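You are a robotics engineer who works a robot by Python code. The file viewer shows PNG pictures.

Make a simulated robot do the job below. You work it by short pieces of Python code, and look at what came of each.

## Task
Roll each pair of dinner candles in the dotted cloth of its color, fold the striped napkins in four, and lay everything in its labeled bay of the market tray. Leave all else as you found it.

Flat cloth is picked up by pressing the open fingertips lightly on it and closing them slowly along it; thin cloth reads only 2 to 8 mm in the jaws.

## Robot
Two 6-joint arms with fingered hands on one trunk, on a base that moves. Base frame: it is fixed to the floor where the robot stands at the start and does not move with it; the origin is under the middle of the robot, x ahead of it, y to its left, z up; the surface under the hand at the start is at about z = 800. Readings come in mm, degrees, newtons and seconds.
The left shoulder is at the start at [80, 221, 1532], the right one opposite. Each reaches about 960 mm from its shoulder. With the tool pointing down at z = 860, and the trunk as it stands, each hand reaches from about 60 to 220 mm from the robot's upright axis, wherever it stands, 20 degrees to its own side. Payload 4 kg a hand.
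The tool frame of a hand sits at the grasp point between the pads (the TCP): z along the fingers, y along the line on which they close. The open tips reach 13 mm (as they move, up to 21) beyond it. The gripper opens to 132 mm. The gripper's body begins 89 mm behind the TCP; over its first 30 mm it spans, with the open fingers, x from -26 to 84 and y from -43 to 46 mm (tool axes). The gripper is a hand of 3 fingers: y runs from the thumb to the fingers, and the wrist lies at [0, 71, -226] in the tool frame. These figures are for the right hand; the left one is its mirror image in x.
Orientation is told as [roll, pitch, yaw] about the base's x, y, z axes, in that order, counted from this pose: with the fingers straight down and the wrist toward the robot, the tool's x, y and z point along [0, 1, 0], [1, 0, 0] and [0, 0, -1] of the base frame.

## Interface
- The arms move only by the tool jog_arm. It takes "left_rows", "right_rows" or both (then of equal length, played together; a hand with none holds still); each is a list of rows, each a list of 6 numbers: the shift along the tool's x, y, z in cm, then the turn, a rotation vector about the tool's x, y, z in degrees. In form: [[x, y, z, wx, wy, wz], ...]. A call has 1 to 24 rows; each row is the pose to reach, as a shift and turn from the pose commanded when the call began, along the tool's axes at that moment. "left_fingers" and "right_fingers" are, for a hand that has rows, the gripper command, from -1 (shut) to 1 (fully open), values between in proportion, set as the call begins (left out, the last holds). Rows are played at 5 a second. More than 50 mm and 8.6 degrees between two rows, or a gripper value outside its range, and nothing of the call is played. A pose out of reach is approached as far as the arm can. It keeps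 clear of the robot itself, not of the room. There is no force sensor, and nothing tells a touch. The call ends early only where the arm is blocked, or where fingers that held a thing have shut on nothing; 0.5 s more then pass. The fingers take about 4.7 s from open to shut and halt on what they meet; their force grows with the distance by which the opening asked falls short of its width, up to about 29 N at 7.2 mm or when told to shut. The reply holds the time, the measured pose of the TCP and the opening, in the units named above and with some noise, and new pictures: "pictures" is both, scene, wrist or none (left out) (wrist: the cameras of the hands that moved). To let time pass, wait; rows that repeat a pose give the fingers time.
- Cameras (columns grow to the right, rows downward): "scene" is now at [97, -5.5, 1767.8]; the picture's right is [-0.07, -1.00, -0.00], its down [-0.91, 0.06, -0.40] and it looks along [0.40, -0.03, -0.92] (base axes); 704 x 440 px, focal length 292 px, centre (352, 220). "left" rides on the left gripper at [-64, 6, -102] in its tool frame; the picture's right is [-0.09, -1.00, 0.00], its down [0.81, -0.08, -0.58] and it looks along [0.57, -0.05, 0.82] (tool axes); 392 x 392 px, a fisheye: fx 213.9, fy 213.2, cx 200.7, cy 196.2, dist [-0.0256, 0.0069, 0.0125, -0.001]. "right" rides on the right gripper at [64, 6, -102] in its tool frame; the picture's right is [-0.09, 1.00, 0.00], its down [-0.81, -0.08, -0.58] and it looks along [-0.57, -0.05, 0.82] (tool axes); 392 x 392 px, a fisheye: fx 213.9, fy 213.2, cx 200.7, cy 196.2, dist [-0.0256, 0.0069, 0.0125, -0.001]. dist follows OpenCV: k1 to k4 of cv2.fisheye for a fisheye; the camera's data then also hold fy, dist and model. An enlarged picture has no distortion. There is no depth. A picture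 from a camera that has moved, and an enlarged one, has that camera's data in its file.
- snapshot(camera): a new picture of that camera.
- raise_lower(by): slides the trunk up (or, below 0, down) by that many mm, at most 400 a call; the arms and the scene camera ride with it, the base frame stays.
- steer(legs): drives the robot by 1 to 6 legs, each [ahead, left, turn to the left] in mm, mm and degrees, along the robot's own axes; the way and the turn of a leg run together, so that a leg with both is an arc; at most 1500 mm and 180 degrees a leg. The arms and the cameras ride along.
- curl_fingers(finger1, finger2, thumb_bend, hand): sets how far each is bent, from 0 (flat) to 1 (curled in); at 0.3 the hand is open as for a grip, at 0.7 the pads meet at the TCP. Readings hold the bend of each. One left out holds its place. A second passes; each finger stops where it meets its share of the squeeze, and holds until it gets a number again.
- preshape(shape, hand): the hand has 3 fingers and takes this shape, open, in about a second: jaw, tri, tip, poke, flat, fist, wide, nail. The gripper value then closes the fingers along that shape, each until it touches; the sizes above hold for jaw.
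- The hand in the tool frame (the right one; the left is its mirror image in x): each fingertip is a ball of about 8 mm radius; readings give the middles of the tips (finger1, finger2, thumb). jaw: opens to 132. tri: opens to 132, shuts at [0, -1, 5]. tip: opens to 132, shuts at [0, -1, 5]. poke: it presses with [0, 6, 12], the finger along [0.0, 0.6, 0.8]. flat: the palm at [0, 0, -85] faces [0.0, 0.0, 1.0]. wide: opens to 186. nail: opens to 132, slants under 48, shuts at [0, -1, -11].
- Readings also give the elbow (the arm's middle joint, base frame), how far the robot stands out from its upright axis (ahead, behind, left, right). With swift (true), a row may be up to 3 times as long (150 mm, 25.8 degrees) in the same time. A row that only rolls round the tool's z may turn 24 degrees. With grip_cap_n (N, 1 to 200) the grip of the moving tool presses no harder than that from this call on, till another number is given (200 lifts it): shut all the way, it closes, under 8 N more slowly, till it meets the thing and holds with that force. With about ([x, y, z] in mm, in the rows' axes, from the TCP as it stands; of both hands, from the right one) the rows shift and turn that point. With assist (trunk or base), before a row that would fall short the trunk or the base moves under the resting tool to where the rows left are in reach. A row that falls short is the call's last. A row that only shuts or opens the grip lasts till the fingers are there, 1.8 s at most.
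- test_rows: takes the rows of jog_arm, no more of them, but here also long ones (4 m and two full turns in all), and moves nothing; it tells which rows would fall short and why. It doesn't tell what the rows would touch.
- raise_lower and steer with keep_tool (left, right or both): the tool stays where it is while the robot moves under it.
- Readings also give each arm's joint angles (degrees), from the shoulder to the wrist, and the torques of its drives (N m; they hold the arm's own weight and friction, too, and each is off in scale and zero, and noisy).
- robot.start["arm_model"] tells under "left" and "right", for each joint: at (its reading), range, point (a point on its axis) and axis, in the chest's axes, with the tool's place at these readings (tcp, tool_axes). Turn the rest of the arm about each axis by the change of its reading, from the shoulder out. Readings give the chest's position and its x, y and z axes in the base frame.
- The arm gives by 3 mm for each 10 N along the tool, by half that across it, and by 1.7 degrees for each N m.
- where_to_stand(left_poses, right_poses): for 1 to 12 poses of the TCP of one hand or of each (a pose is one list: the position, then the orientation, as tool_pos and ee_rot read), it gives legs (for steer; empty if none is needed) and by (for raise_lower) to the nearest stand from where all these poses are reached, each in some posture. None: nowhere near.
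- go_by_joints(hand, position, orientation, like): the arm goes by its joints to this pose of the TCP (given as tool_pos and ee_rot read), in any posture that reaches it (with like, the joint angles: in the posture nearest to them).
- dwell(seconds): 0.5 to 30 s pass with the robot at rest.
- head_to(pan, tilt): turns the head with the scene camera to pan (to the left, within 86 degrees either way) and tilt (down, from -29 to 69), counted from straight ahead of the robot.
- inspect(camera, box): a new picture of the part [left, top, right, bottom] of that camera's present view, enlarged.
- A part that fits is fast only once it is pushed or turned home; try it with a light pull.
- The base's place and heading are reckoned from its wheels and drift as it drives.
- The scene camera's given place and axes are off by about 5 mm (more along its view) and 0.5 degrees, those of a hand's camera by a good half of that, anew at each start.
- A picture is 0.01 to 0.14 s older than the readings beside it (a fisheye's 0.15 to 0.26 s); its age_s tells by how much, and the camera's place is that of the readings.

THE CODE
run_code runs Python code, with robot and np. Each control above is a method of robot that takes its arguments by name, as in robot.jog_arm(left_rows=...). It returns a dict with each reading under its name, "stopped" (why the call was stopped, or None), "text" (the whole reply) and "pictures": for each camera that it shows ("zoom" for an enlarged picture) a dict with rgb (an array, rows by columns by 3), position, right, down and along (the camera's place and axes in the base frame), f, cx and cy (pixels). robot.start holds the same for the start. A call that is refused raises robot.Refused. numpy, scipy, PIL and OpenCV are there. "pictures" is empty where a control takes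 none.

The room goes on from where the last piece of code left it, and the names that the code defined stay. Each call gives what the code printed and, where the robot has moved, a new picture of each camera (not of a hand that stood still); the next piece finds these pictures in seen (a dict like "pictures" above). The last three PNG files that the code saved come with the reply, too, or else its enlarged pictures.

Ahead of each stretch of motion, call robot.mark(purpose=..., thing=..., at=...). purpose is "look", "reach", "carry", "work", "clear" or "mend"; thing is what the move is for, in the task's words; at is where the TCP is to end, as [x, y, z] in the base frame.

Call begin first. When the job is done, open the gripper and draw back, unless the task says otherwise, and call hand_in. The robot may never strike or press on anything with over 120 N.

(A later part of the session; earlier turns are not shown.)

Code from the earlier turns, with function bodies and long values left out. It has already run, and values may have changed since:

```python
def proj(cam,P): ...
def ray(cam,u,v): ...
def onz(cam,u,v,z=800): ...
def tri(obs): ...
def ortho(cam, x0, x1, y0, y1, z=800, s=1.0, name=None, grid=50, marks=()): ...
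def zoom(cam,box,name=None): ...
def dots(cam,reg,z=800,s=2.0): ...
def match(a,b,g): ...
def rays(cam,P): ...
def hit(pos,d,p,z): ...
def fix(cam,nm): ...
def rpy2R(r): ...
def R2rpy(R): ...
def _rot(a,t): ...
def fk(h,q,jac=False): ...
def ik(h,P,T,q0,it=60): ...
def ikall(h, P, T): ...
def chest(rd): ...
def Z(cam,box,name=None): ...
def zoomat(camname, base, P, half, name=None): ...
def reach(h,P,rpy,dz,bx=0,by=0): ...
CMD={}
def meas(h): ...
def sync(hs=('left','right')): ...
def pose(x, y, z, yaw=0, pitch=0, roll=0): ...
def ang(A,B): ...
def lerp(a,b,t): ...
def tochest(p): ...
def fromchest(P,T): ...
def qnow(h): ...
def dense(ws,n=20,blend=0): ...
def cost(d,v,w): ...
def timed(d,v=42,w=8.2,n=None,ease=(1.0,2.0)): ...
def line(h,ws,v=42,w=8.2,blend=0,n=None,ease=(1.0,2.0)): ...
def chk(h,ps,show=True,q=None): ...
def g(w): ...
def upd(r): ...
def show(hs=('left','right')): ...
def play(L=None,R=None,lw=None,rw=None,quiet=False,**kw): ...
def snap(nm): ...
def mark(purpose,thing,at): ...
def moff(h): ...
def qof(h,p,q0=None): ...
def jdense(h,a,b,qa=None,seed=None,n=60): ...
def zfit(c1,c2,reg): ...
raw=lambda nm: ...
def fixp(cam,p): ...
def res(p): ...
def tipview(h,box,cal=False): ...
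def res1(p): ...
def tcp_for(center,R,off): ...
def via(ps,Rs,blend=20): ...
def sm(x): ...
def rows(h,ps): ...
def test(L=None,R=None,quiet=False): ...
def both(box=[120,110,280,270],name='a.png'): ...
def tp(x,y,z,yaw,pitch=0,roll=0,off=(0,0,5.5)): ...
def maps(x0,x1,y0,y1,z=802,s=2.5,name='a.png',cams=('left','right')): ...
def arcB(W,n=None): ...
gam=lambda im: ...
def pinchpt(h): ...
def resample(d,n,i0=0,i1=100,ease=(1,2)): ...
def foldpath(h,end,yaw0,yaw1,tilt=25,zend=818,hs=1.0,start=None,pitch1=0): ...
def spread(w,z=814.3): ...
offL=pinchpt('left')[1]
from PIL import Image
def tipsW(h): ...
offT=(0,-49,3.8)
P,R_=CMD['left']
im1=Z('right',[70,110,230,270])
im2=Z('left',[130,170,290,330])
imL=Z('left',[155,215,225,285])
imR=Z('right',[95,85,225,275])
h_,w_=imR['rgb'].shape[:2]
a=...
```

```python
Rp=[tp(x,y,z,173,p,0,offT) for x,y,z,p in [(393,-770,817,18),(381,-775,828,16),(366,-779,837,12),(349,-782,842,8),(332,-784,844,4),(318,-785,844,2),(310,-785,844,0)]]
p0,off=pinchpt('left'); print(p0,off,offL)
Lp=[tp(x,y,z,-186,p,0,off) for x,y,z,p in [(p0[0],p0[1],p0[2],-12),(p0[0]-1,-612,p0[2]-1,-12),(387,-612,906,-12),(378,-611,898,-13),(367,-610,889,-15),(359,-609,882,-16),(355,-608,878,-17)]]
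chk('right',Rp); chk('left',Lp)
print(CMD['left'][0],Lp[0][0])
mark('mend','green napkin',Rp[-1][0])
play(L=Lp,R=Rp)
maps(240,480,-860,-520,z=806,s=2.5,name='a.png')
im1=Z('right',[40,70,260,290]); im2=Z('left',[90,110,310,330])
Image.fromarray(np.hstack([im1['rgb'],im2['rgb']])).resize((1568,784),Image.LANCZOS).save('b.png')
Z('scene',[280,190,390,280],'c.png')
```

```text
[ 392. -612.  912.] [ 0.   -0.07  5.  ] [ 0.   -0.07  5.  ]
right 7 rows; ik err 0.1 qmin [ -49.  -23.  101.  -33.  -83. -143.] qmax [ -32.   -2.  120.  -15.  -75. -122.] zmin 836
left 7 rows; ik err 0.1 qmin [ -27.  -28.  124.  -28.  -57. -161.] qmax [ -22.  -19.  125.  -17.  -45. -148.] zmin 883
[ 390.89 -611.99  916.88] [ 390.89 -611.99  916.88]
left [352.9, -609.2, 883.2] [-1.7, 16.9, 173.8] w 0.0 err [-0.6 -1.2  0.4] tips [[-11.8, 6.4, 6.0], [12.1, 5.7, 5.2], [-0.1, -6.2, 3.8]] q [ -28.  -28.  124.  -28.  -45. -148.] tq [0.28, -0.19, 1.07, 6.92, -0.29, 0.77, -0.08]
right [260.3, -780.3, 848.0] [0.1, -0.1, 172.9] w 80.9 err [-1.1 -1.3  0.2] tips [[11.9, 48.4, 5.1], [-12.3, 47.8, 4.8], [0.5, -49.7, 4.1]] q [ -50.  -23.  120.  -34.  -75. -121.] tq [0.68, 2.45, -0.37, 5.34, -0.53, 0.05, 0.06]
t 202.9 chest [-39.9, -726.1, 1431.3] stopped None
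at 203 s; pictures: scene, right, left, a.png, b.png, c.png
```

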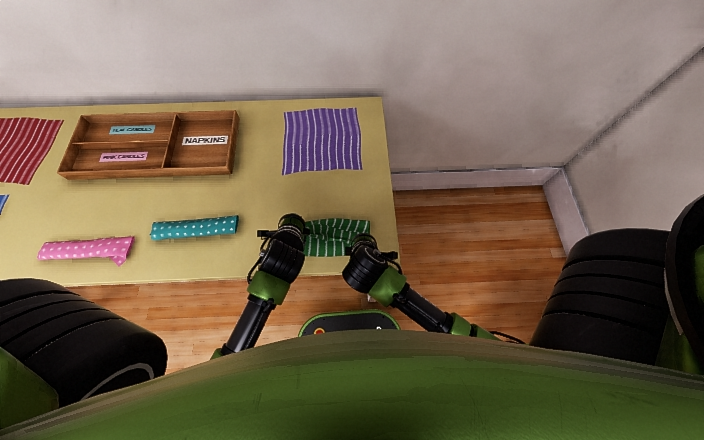

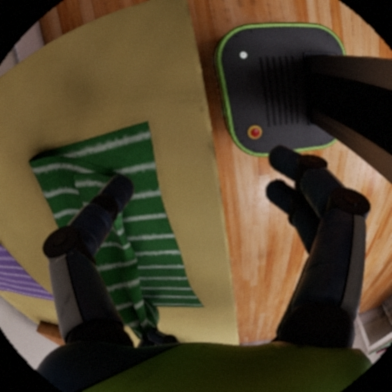

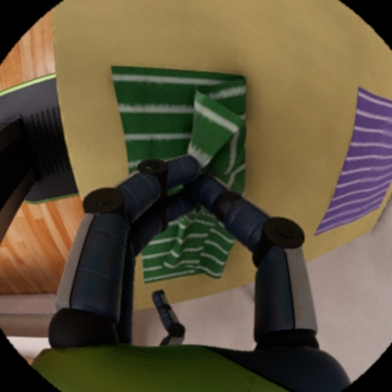

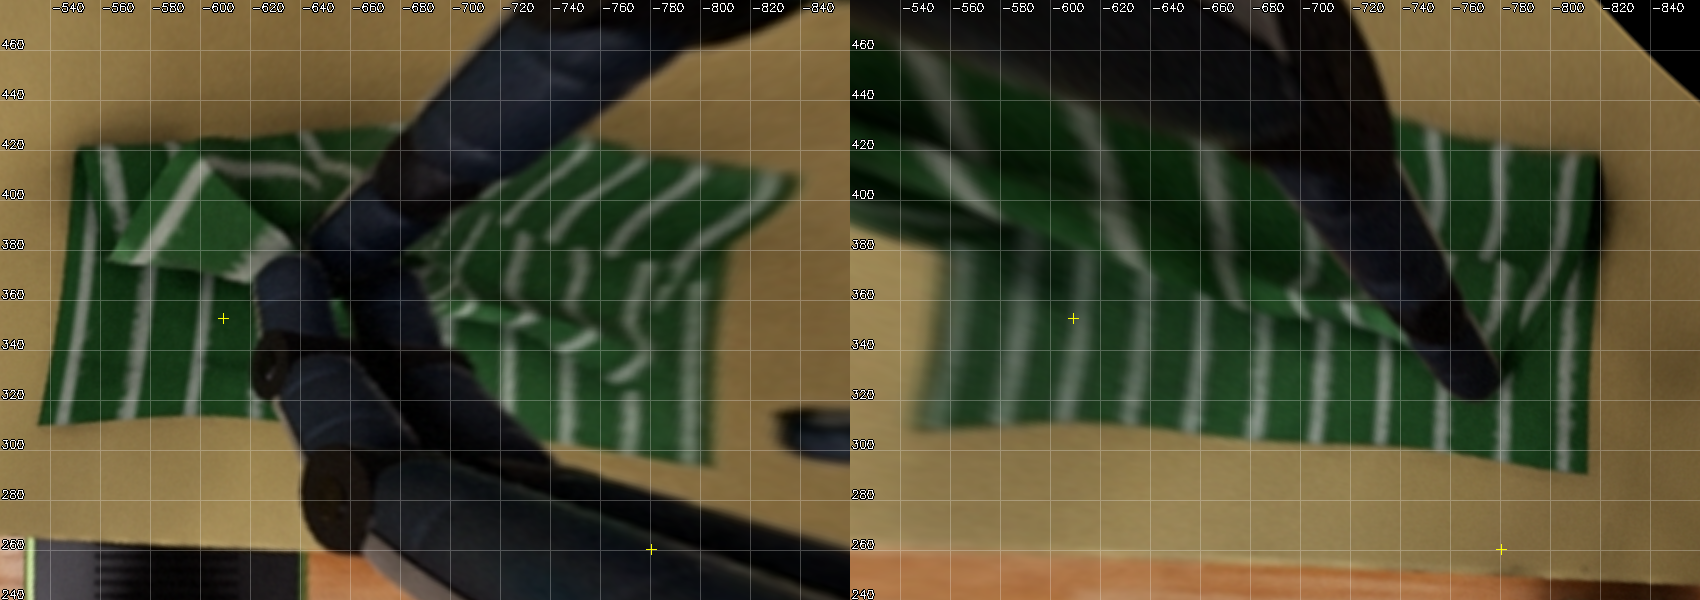

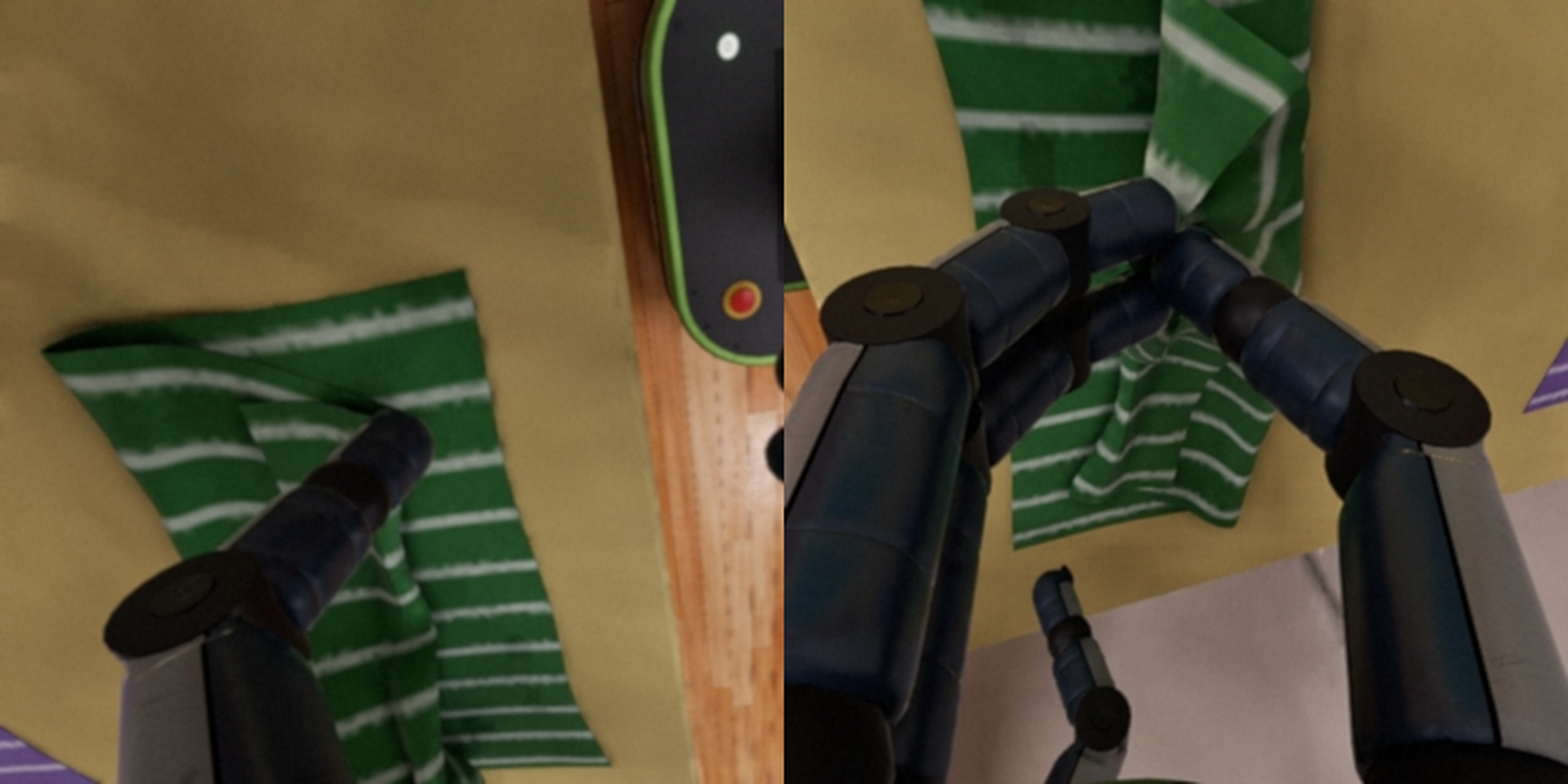

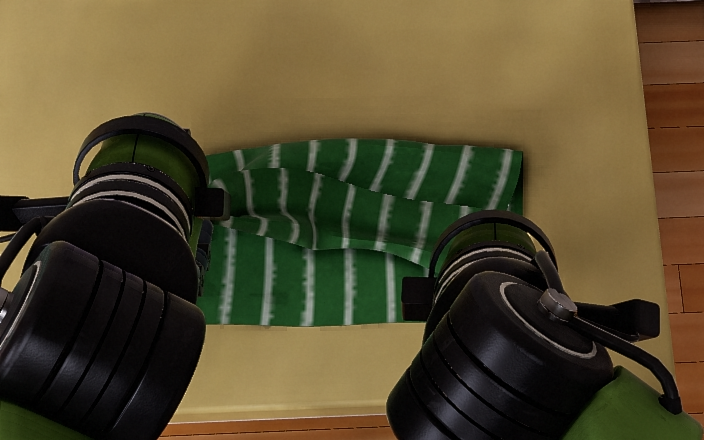

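```python
a0=tp(380,-762,842,173,14,0,offT); a1=tp(398,-753,826,173,20,0,offT); a2=tp(398,-753,809.5,173,20,0,offT)
Rp=line('right',[a0,a1,a2],v=24,blend=10)
chk('right',Rp)
mark('mend','green napkin',a2[0])
play(R=Rp)
print(tipsW('right'))
Lp=line('left',[tp(380,-604,915,-186,-12,0,offL),tp(410,-603,916,-186,-8,0,offL),tp(436,-603,911,-186,-4,0,offL)],v=16,blend=10)
chk('left',Lp)
im0=Z('right',[70,110,230,270])
Image.fromarray(im0['rgb']).resize((784,784),Image.LANCZOS).save('b.png')
maps(240,480,-860,-520,z=806,s=2.5,name='a.png')
```

```text
right 7 rows; ik err 0.0 qmin [ -47.  -20.   97.  -31.  -86. -142.] qmax [ -33.    1.  119.  -14.  -76. -125.] zmin 830
right [353.3, -748.4, 832.0] [2.6, -19.6, 172.4] w 79.7 err [-0.3 -1.4  2.3] tips [[11.9, 48.4, 5.1], [-12.3, 47.8, 4.8], [-0.4, -48.7, 3.6]] q [ -33.    1.   97.  -15.  -84. -141.] tq [0.07, 8.73, -0.18, 3.89, 0.11, -0.03, 0.17]
t 204.6 chest [-40.0, -726.0, 1431.5] stopped None
[[ 305.  -754.2  843.9]
 [ 308.5 -730.2  843. ]
 [ 397.6 -754.1  812.3]]
left 8 rows; ik err 0.1 qmin [ -26.  -27.  118.  -25.  -67. -170.] qmax [ -16.   -8.  127.   -8.  -47. -151.] zmin 889
at 205 s; pictures: scene, right, b.png, a.png
```

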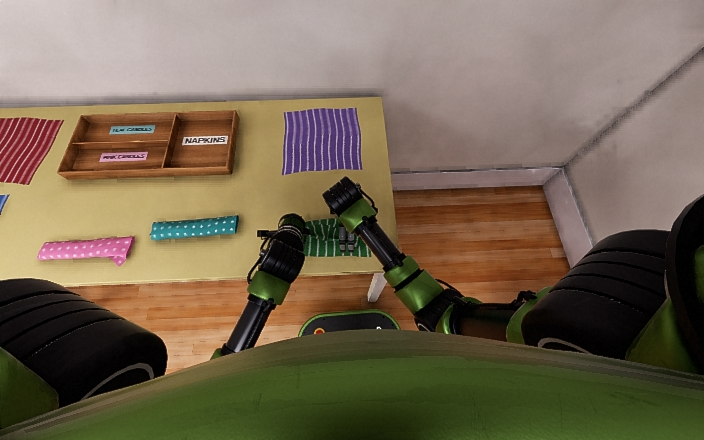

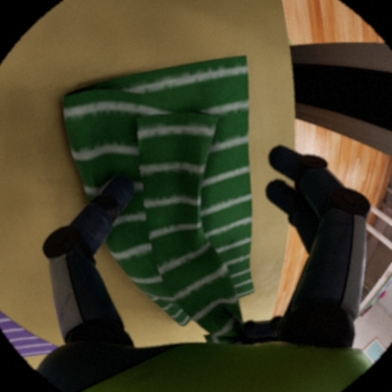

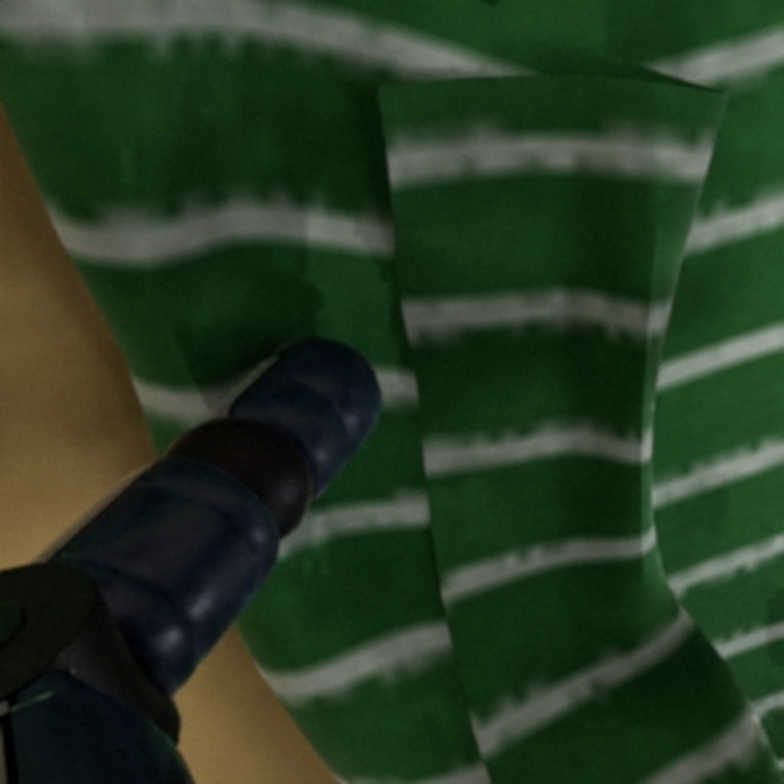

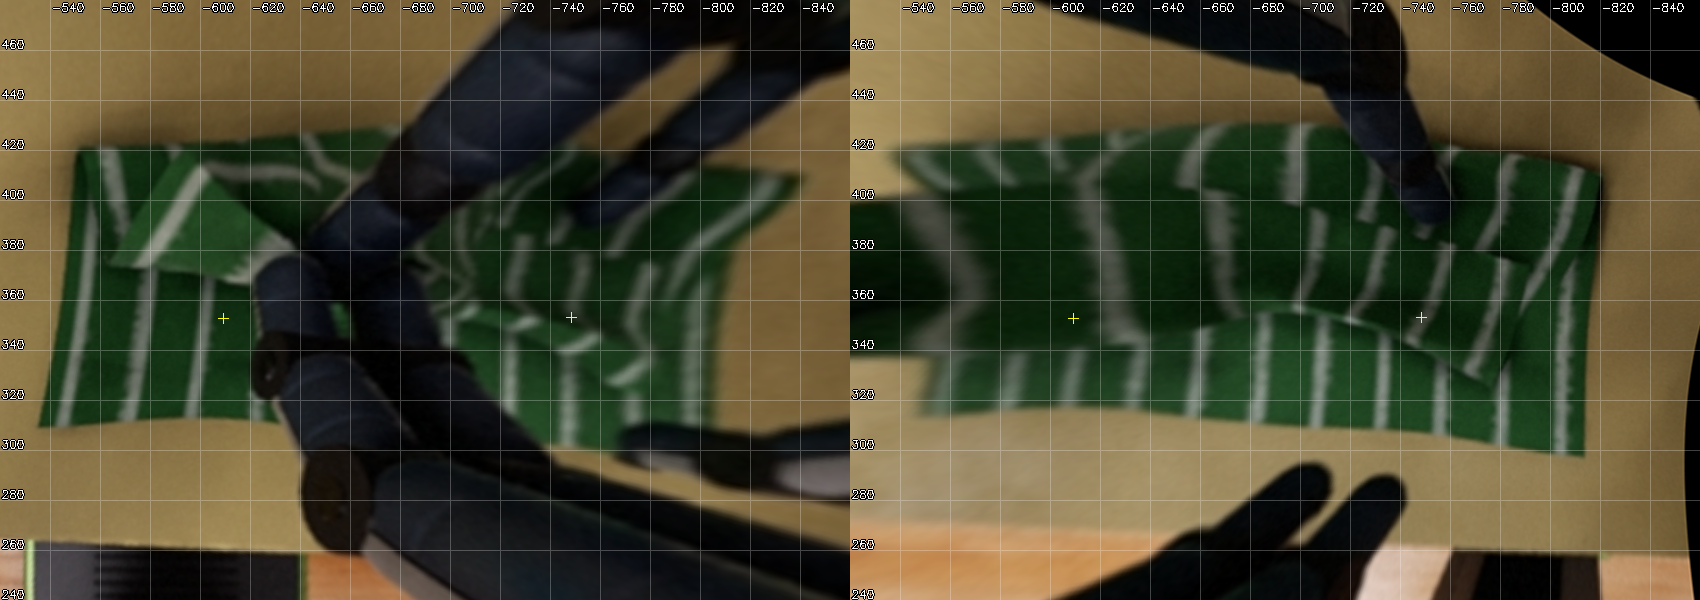

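```python
Lp=line('left',[tp(378,-604,915,-185,-13,0,offL),tp(408,-603,917,-184,-10,0,offL),tp(434,-602,912,-183,-8,0,offL)],v=16,blend=10)
chk('left',Lp)
mark('mend','green napkin',Lp[-1][0])
play(L=Lp)
imL=Z('left',[120,190,250,320]); imR=Z('right',[50,85,230,275])
Image.fromarray(np.hstack([imL['rgb'],imR['rgb']])).resize((1568,784),Image.LANCZOS).save('b.png')
maps(240,480,-860,-520,z=812,s=2.5,name='a.png')
```

```text
left 8 rows; ik err 0.0 qmin [ -26.  -27.  119.  -26.  -63. -165.] qmax [ -17.  -10.  127.  -13.  -47. -151.] zmin 889
left [433.0, -603.6, 917.2] [-0.8, 8.0, 176.7] w 0.0 err [-0.2 -1.6  0.3] tips [[-11.8, 6.4, 6.0], [12.1, 5.7, 5.2], [-0.2, -5.8, 3.9]] q [ -18.  -11.  120.  -13.  -63. -164.] tq [0.75, 6.2, 1.52, 7.47, -0.44, 0.84, -0.07]
t 206.6 chest [-39.0, -726.1, 1431.4] stopped None
at 207 s; pictures: scene, left, b.png, a.png
```

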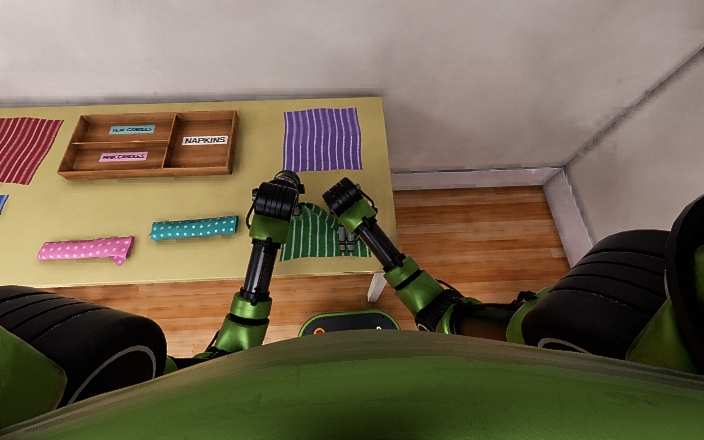

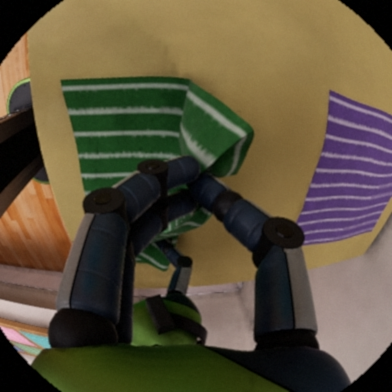

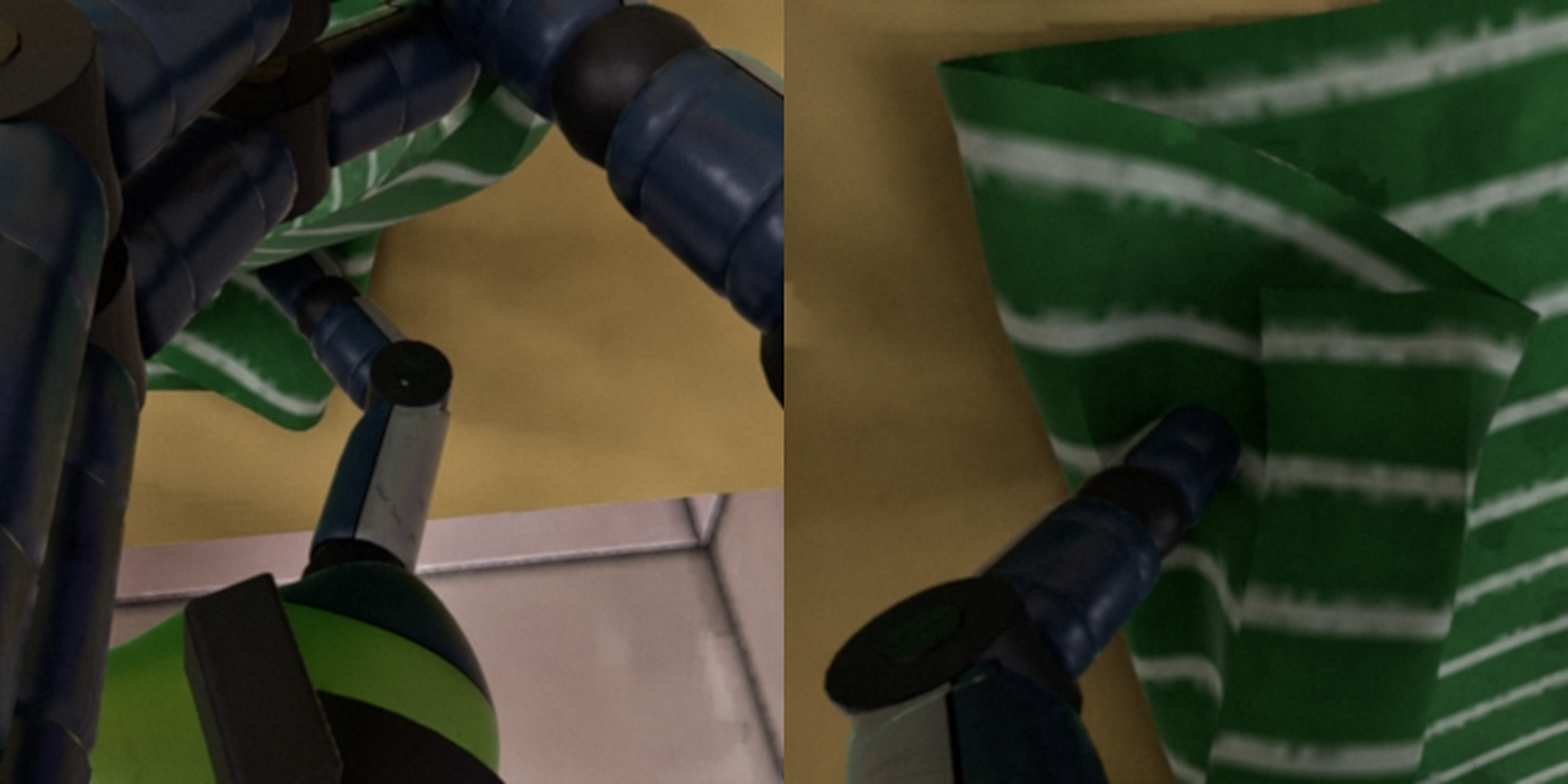

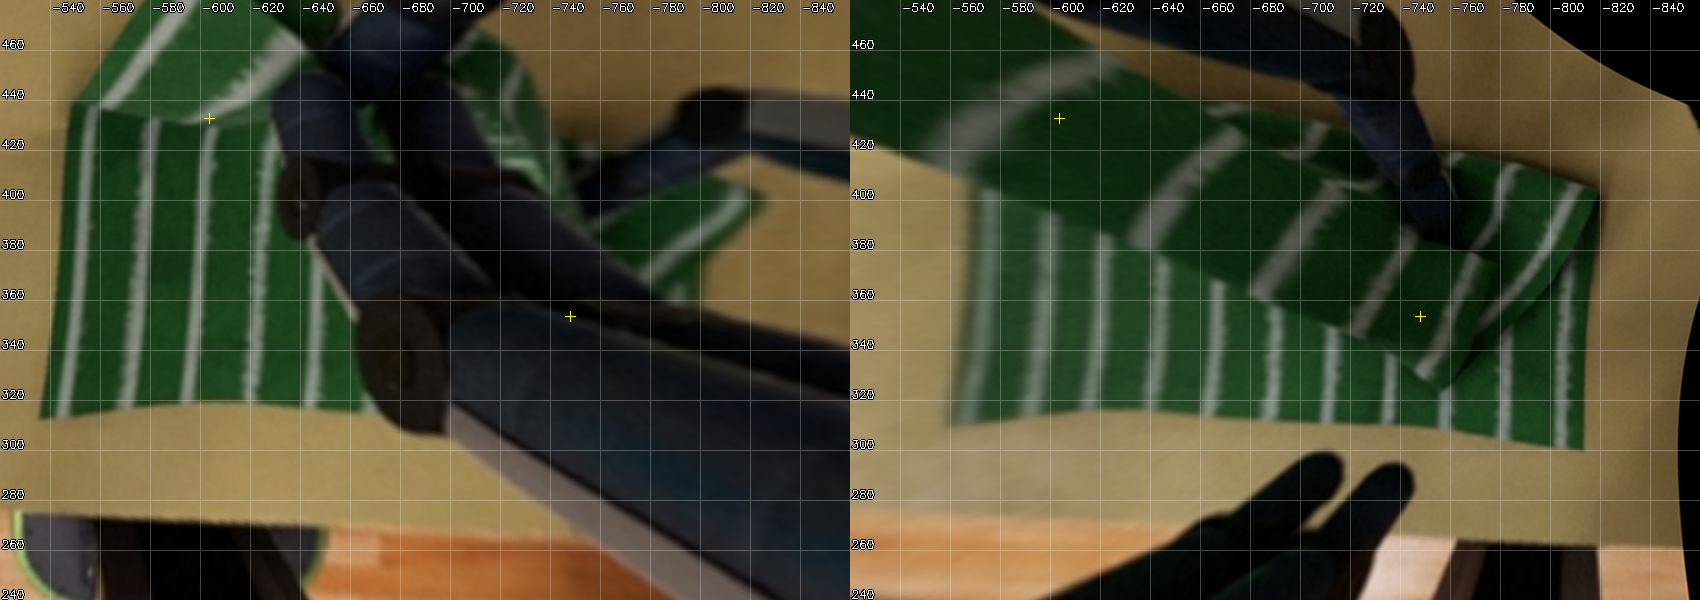

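```python
imS=Z('scene',[300,195,380,260]); imR=Z('right',[60,120,260,340]); imL=Z('left',[135,205,215,285])
print(imS['rgb'].shape)
Image.fromarray(imS['rgb']).resize((1408,880),Image.LANCZOS).save('a.png')
Image.fromarray(np.hstack([imL['rgb'],imR['rgb']])).resize((1568,784),Image.LANCZOS).save('b.png')
```

```text
(440, 704, 3)
at 207 s; pictures: a.png, b.png
```

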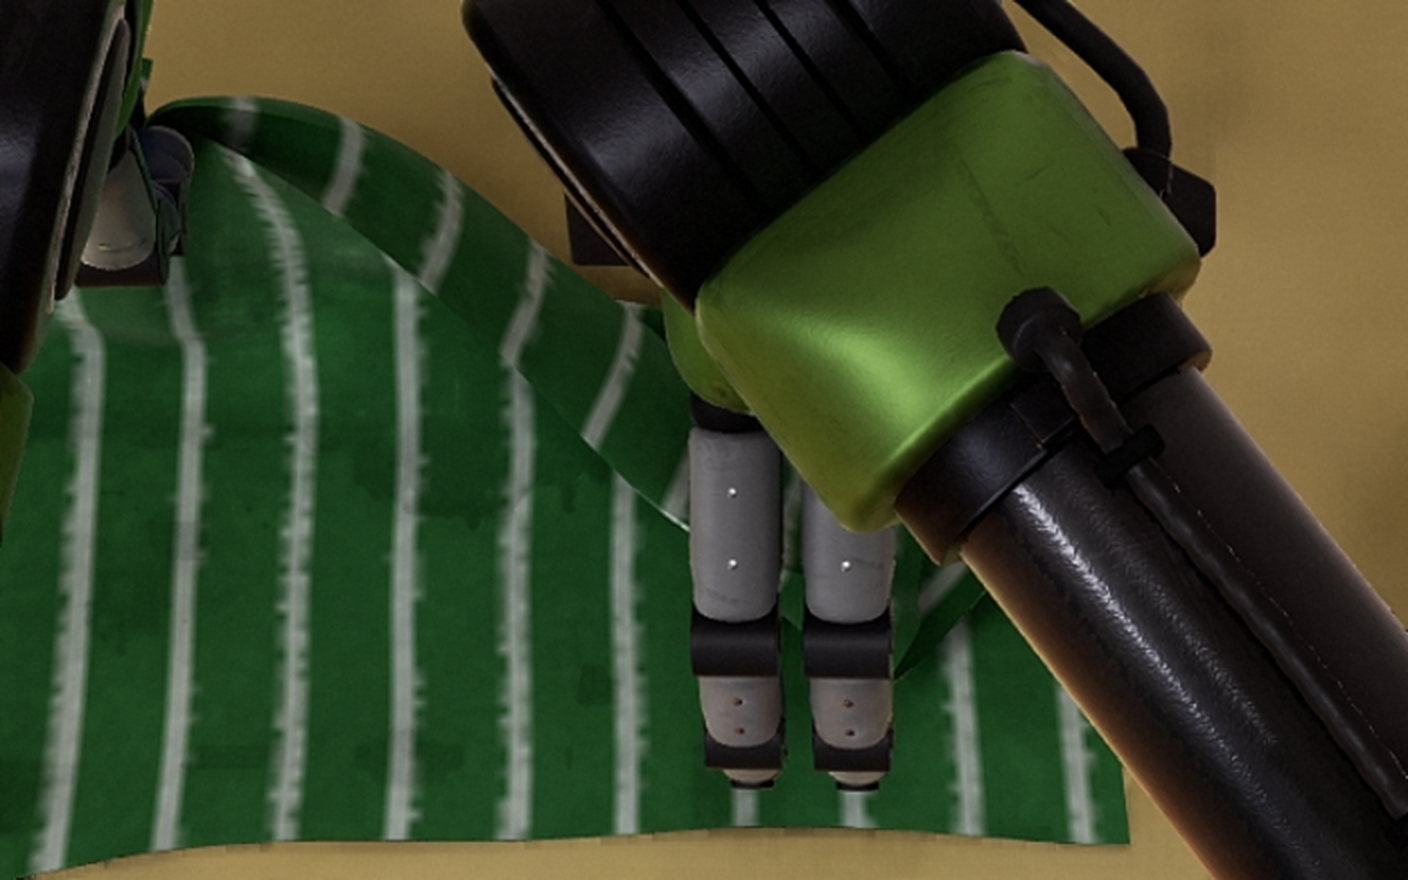

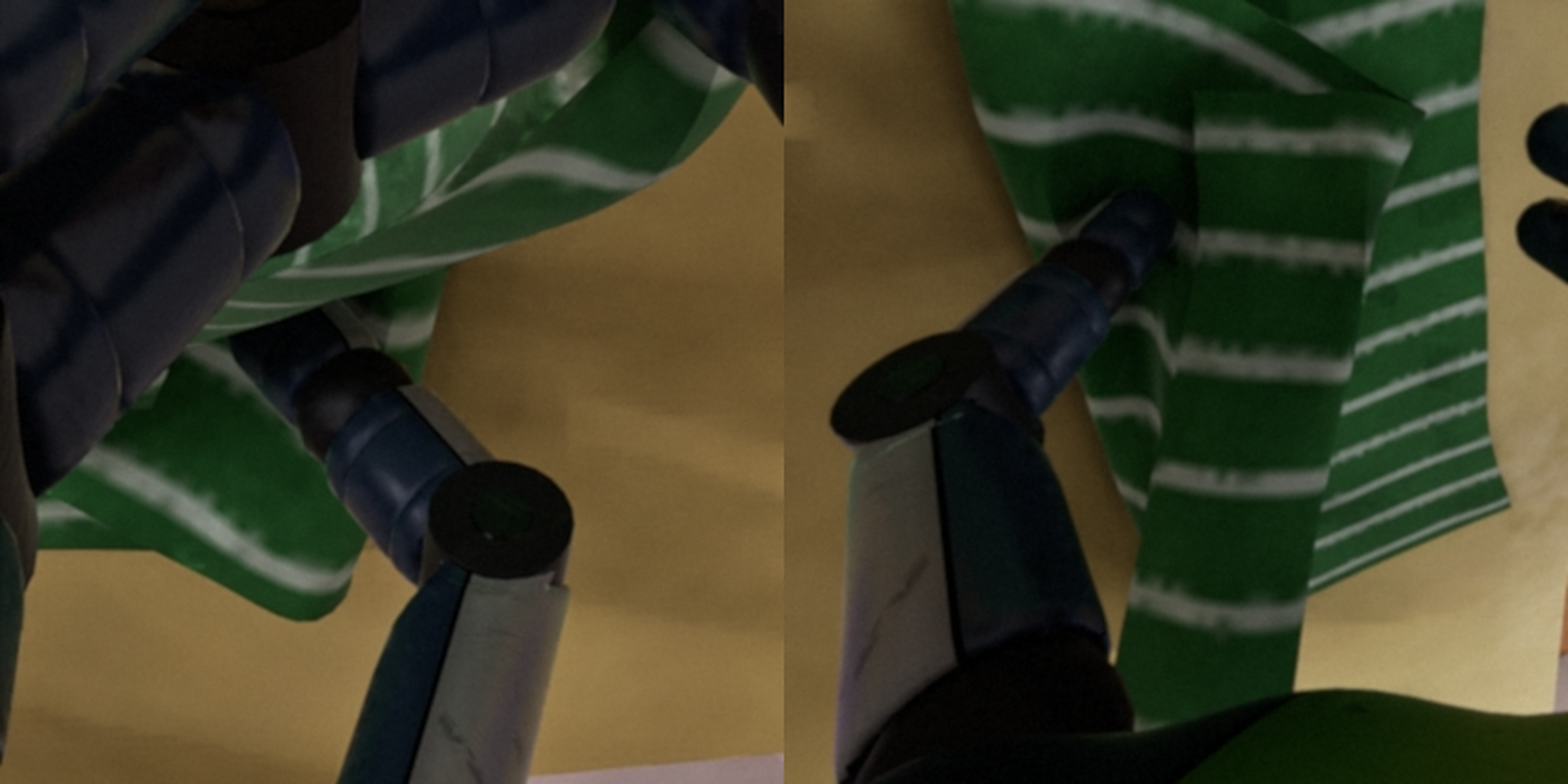

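```python
for nm,(a,b) in {'s8':((635,310),(1157,473)),'s7':((545,243),(1133,595)),'ap8':((592,442),(1328,483)),'ap7':((508,358),(1303,612)),'ap9':((672,512),(1350,372))}.items():
    print(nm,tri([(imS,a[0]/2,a[1]/2),(imR,(b[0]-784)/2,b[1]/2)]))
for nm,b in {'s11':(1197,140),'s10':(1193,243),'s9':(1177,355)}.items():
    print(nm,[onz(imR,(b[0]-784)/2,b[1]/2,z).round(0) for z in (806,815,825,835)])
print('L s7,s8,s9')
for nm,(a,b) in {'s7':((420,265),(1133,595)),'s8':((300,308),(1157,473)),'s9':((250,327),(1177,355)),'s7b':((300,308),(1133,595)),'s8b':((250,327),(1157,473))}.items():
    print(nm,tri([(imL,a[0]/2,a[1]/2),(imR,(b[0]-784)/2,b[1]/2)]))
```

```text
s8 (array([ 411.68, -713.38,  847.05]), [0.348458590166474, 0.3484585901663081])
s7 (array([ 424.96, -694.65,  858.73]), [0.019662761536367805, 0.019662761536166383])
ap8 (array([ 377.29, -702.  ,  858.34]), [0.941584087452633, 0.9415840874524848])
ap7 (array([ 392.06, -685.77,  872.95]), [0.5010338447122565, 0.5010338447120654])
ap9 (array([ 364.02, -718.02,  845.82]), [0.7812751089386293, 0.7812751089385201])
s11 [array([ 378., -766.,  806.]), array([ 378., -769.,  815.]), array([ 377., -773.,  825.]), array([ 377., -776.,  835.])]
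s10 [array([ 389., -741.,  806.]), array([ 388., -746.,  815.]), array([ 386., -751.,  825.]), array([ 385., -757.,  835.])]
s9 [array([ 406., -709.,  806.]), array([ 404., -716.,  815.]), array([ 401., -724.,  825.]), array([ 399., -732.,  835.])]
L s7,s8,s9
s7 (array([ 423.09, -695.91,  859.39]), [1.2855869010736065, 1.2855869010736376])
s8 (array([ 408.86, -713.98,  847.51]), [2.1587362440537463, 2.1587362440537197])
s9 (array([ 398.87, -730.74,  833.39]), [0.0683215366235538, 0.06832153662337648])
s7b (array([ 414.53, -701.13,  862.51]), [7.168926581833717, 7.168926581833639])
s8b (array([ 405.24, -715.81,  849.36]), [4.9173074735751054, 4.917307473575133])
at 207 s; pictures: none, as the robot has not moved
```

```python
Rp=[tp(x,y,z,yw,20,rl,offT) for x,y,z,yw,rl in [(397,-751,813.5,172,2),(393,-744,817,170,5),(386,-736,822,168,8),(379,-731,826,166,11),(376,-729,828,165,12)]]
chk('right',Rp); test(R=Rp)
mark('mend','green napkin',Rp[-1][0])
play(R=Rp)
print(tipsW('right'))
imS=Z('scene',[300,195,380,260]); imR=Z('right',[40,100,260,320]); imL=Z('left',[115,195,215,295])
Image.fromarray(imS['rgb']).resize((1408,880),Image.LANCZOS).save('a.png')
Image.fromarray(np.hstack([imL['rgb'],imR['rgb']])).resize((1568,784),Image.LANCZOS).save('b.png')
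```

```text
right 5 rows; ik err 0.3 qmin [ -33.   -2.   98.  -13.  -85. -141.] qmax [ -32.    1.  104.   -8.  -84. -133.] zmin 834
every row is in reach
right fingertips at the last pose, as now bent (base frame): [[284.0, -724.0, 862.0], [290.0, -701.0, 865.0], [375.0, -730.0, 828.0]]
right [331.9, -721.6, 850.5] [-7.1, -22.4, 168.6] w 80.0 err [-0.9 -0.9  0.5] tips [[11.9, 48.4, 5.1], [-12.3, 47.8, 4.8], [-0.4, -48.7, 3.6]] q [ -33.   -3.  104.   -8.  -84. -133.] tq [1.17, 9.8, -0.14, 5.14, -0.02, -0.08, 0.13]
t 208.0 chest [-38.9, -726.1, 1431.3] stopped None
[[ 283.4 -723.2  862.9]
 [ 289.9 -700.1  865.7]
 [ 374.9 -729.4  828.7]]
at 208 s; pictures: scene, right, a.png, b.png
```

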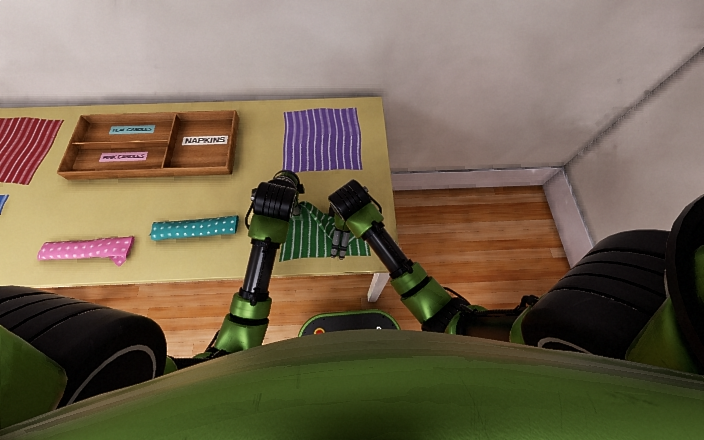

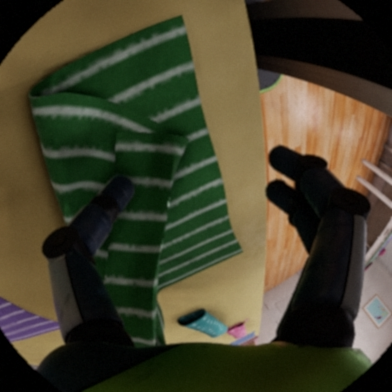

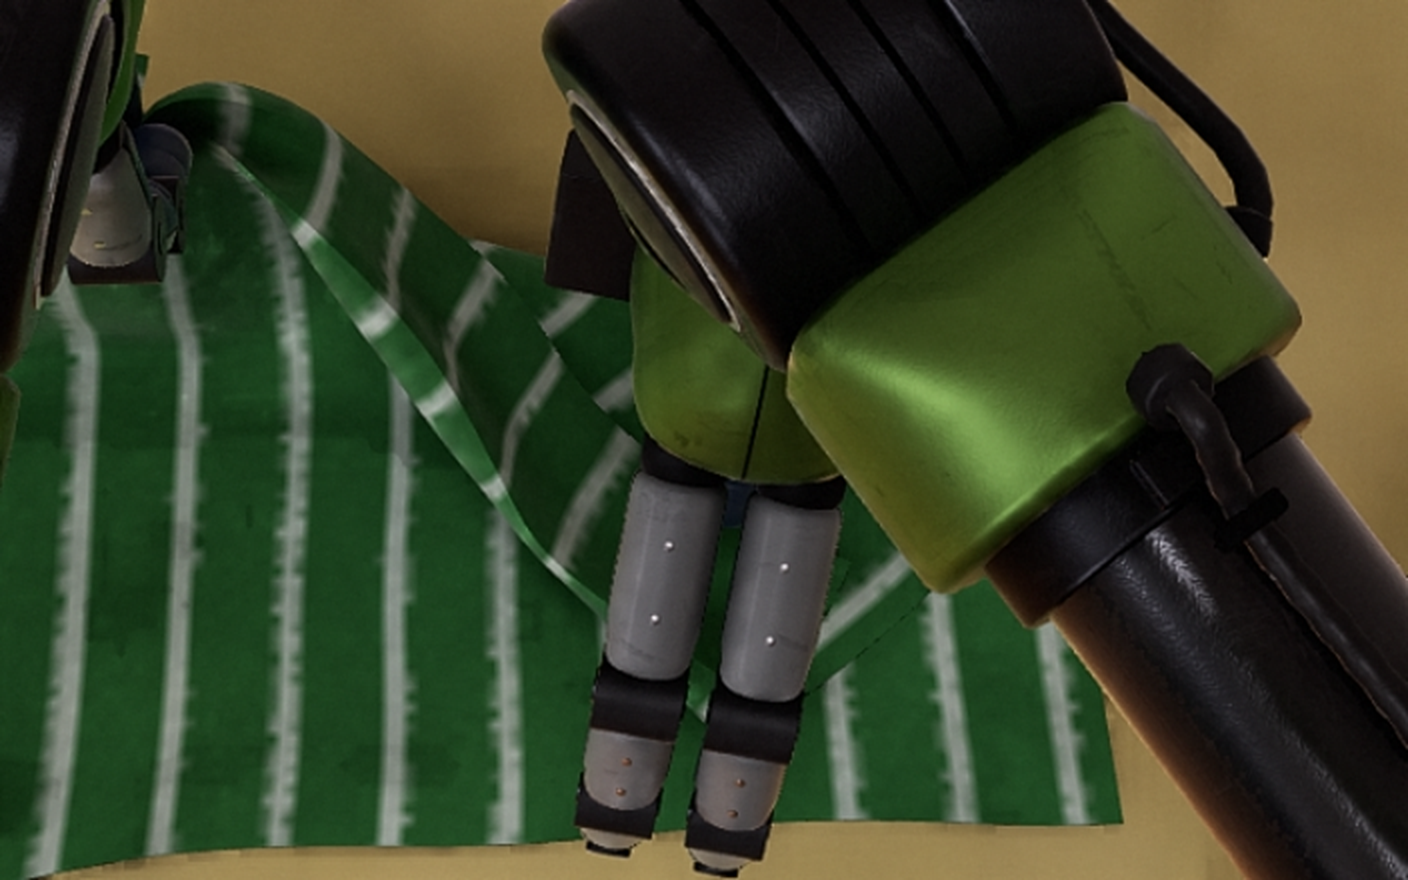

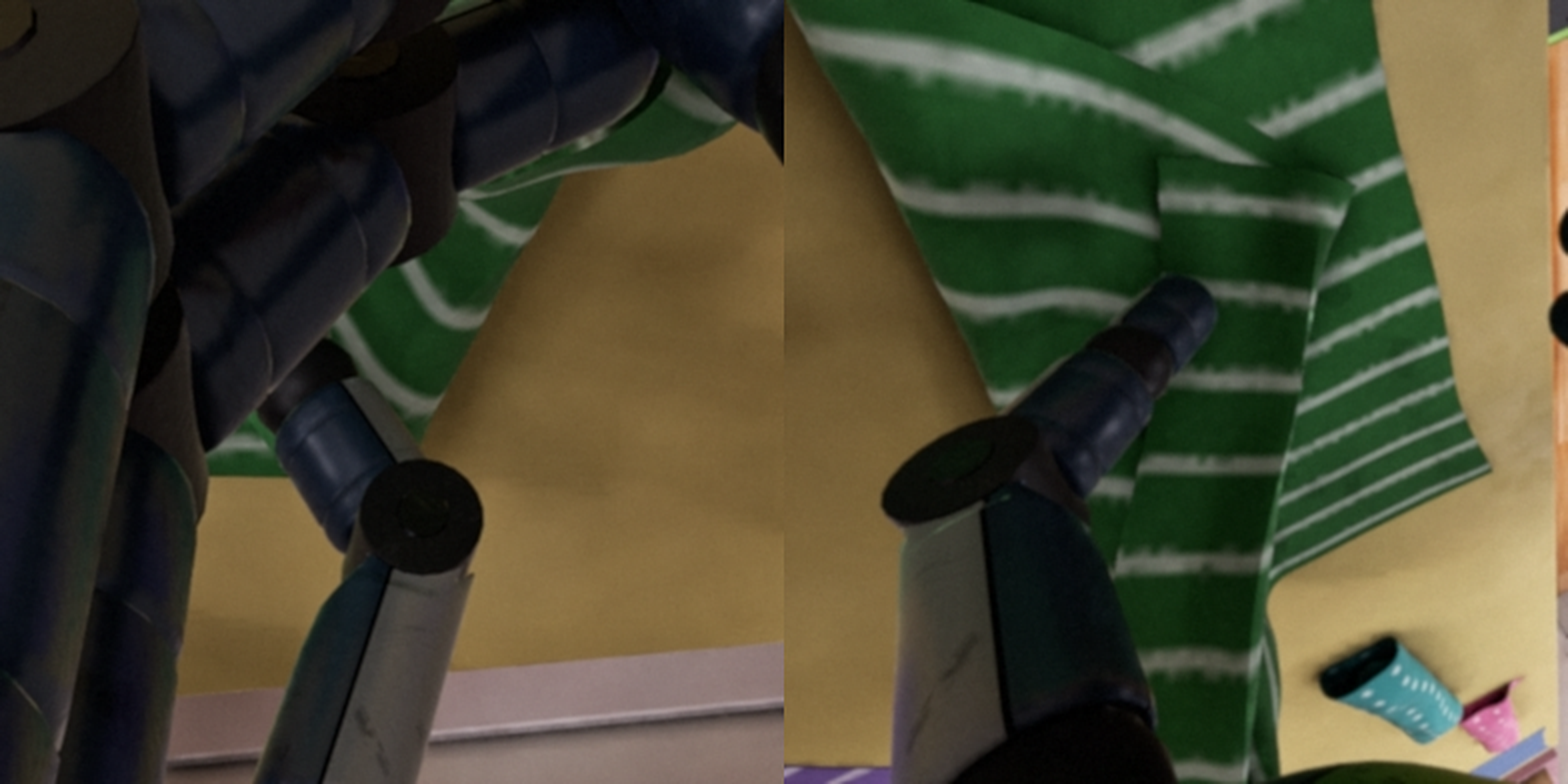

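```python
Rp=line('right',[tp(385,-752,843,170,18,5,offT),tp(402,-788,832,174,15,0,offT)],v=16,blend=12)
Lp=line('left',[tp(395,-602,897,-184,-12,0,offL),tp(362,-600,862,-183,-17,0,offL),tp(343,-598,834,-183,-20,0,offL)],v=22,blend=15)
chk('right',Rp); chk('left',Lp)
mark('mend','green napkin',Rp[-1][0])
play(L=Lp,R=Rp)
maps(220,480,-860,-520,z=803,s=2.5,name='a.png')
imS=Z('scene',[270,195,400,290],'b.png')
```

```text
right 6 rows; ik err 0.2 qmin [ -33.   -4.  104.  -15.  -86. -146.] qmax [ -30.   -2.  106.   -9.  -82. -135.] zmin 848
left 8 rows; ik err 0.2 qmin [ -29.  -31.  117.  -42.  -61. -164.] qmax [ -18.  -12.  123.  -13.  -37. -131.] zmin 839
left [341.2, -599.3, 839.2] [-0.9, 19.8, 176.7] w 0.0 err [-0.  -1.3  0.5] tips [[-11.7, 6.3, 4.7], [12.1, 5.7, 5.2], [-0.2, -5.8, 3.9]] q [ -29.  -31.  117.  -42.  -37. -131.] tq [0.41, -1.09, 1.21, 7.6, -0.48, 0.64, -0.12]
right [354.9, -783.8, 848.7] [1.7, -15.0, 173.7] w 80.0 err [-1.  -0.9  0.4] tips [[11.9, 48.4, 5.1], [-12.3, 47.8, 4.8], [-0.4, -48.7, 3.6]] q [ -30.   -4.  106.  -15.  -82. -146.] tq [0.58, 9.25, -0.2, 5.48, -0.38, 0.09, 0.12]
t 209.9 chest [-39.4, -725.8, 1431.3] stopped None
at 210 s; pictures: scene, right, left, a.png, b.png
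```

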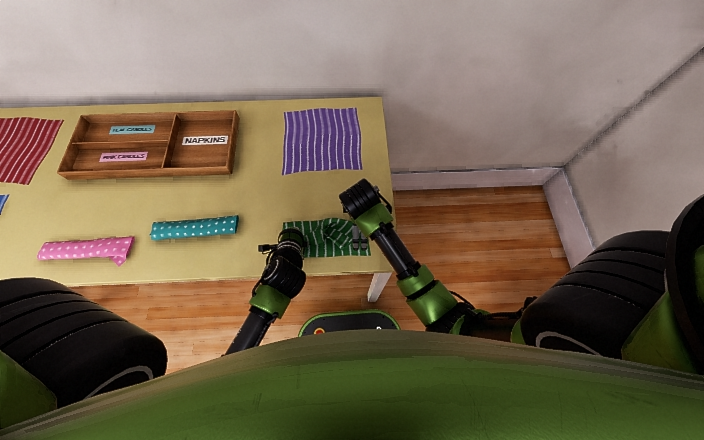

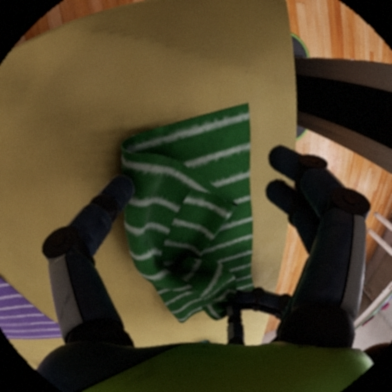

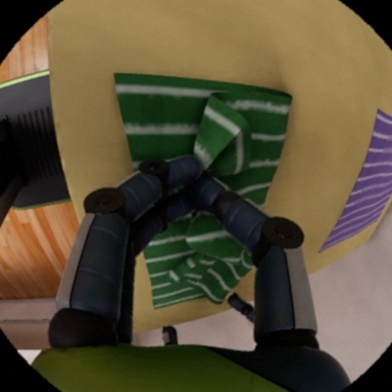

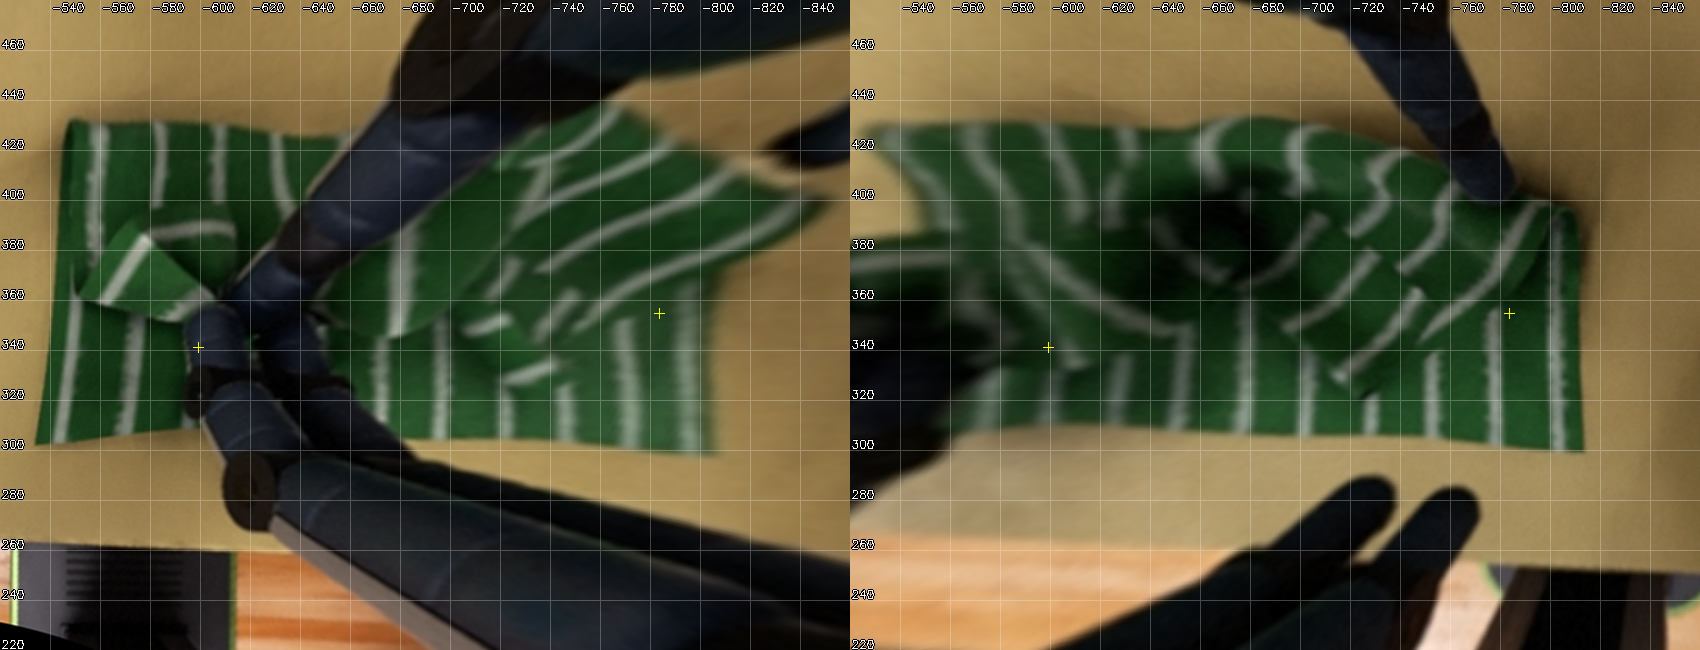

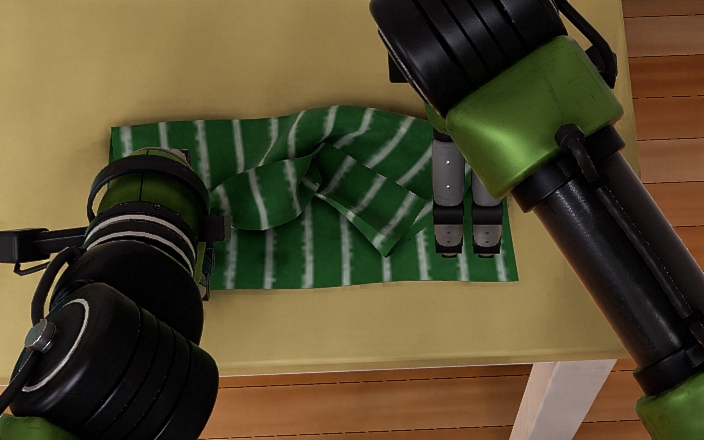

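```python
for p in (-20,-30,-40,-50):
    print(p); chk('left',[tp(390,-625,z,-183,p,0,offL) for z in (900,1000,1080)])
for rl in (30,45,60):
  for p in (0,-15):
    print(rl,p); chk('right',[pose(385,y,890,178,p,rl) for y in (-790,-740,-690)])
print(robot.start['arm_model']['left'])
```

```text
-20
left 3 rows; ik err 0.0 qmin [ -29.  -23.  123.  -32.  -80. -162.] qmax [ -29.  -11.  146.  -24.  -48. -144.] zmin 905
-30
left 3 rows; ik err 0.2 qmin [ -33.  -27.  121.  -51.  -66. -155.] qmax [ -33.  -19.  147.  -33.  -40. -126.] zmin 904
-40
left 3 rows; ik err 0.0 qmin [ -38.  -30.  117.  -77.  -53. -142.] qmax [ -38.  -26.  145.  -47.  -37. -101.] zmin 904
-50
left 3 rows; ik err 0.2 qmin [ -42.  -33.  111. -101.  -45. -123.] qmax [-42. -31. 142. -67. -41. -78.] zmin 903
30 0
right 3 rows; ik err 0.1 qmin [ -28.  -15.  112.    2.  -57. -161.] qmax [ -10.  -10.  116.   18.  -54. -139.] zmin 890
30 -15
right 3 rows; ik err 0.3 qmin [ -36.  -24.  114.  -23.  -41. -149.] qmax [ -16.  -17.  119.    5.  -36. -117.] zmin 890
45 0
right 3 rows; ik err 6.4 qmin [ -20.  -16.  109.   24.  -54. -172.] qmax [  -0.  -13.  111.   41.  -44. -151.] zmin 890
45 -15
right 3 rows; ik err 0.2 qmin [ -29.  -24.  111.   -5.  -32. -171.] qmax [  -5.  -20.  114.   38.  -26. -123.] zmin 890
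60 0
right 3 rows; ik err 69.7 qmin [ -13.  -15.  102.   53.  -56. -172.] qmax [   7.  -14.  103.   63.  -38. -170.] zmin 890
60 -15
right 3 rows; ik err 98.9 qmin [ -22.  -23.  105.   38.  -36. -172.] qmax [   4.  -21.  106.   68.  -15. -154.] zmin 890
{'at': [-11.88, 56.89, 0.0, 16.08, 8.21, -112.01, 12.23], 'range': [[-107.0, 107.0], [-66.0, 124.0], [0.0, 0.0], [2.0, 147.0], [-164.0, 164.0], [-115.0, 115.0], [-172.0, 172.0]], 'point': [[73.8, 222.1, 103.9], [74.2, 222.0, 0.3], [166.6, 202.5, -60.8], [402.5, 152.9, -171.5], [494.3, 133.6, -239.4], [712.2, 87.8, -306.7], [667.5, 87.7, -360.6]], 'axis': [[-0.0038, 0.0008, 1.0], [-0.2059, -0.9786, 0.0], [0.0, 0.0, 0.0], [-0.2059, -0.9786, 0.0], [-0.9368, 0.1971, 0.289], [-0.1634, -0.9771, 0.1366], [0.6379, 0.001, 0.7702]], 'slides': [False, False, False, False, False, False, False], 'tcp': [642.9, 87.5, -532.7], 'tool_axes': [[0.0003, 1.0, -0.0015], [1.0, -0.0002, 0.0064], [0.0064, -0.0015, -1.0]]}
at 210 s; pictures: none, as the robot has not moved
```

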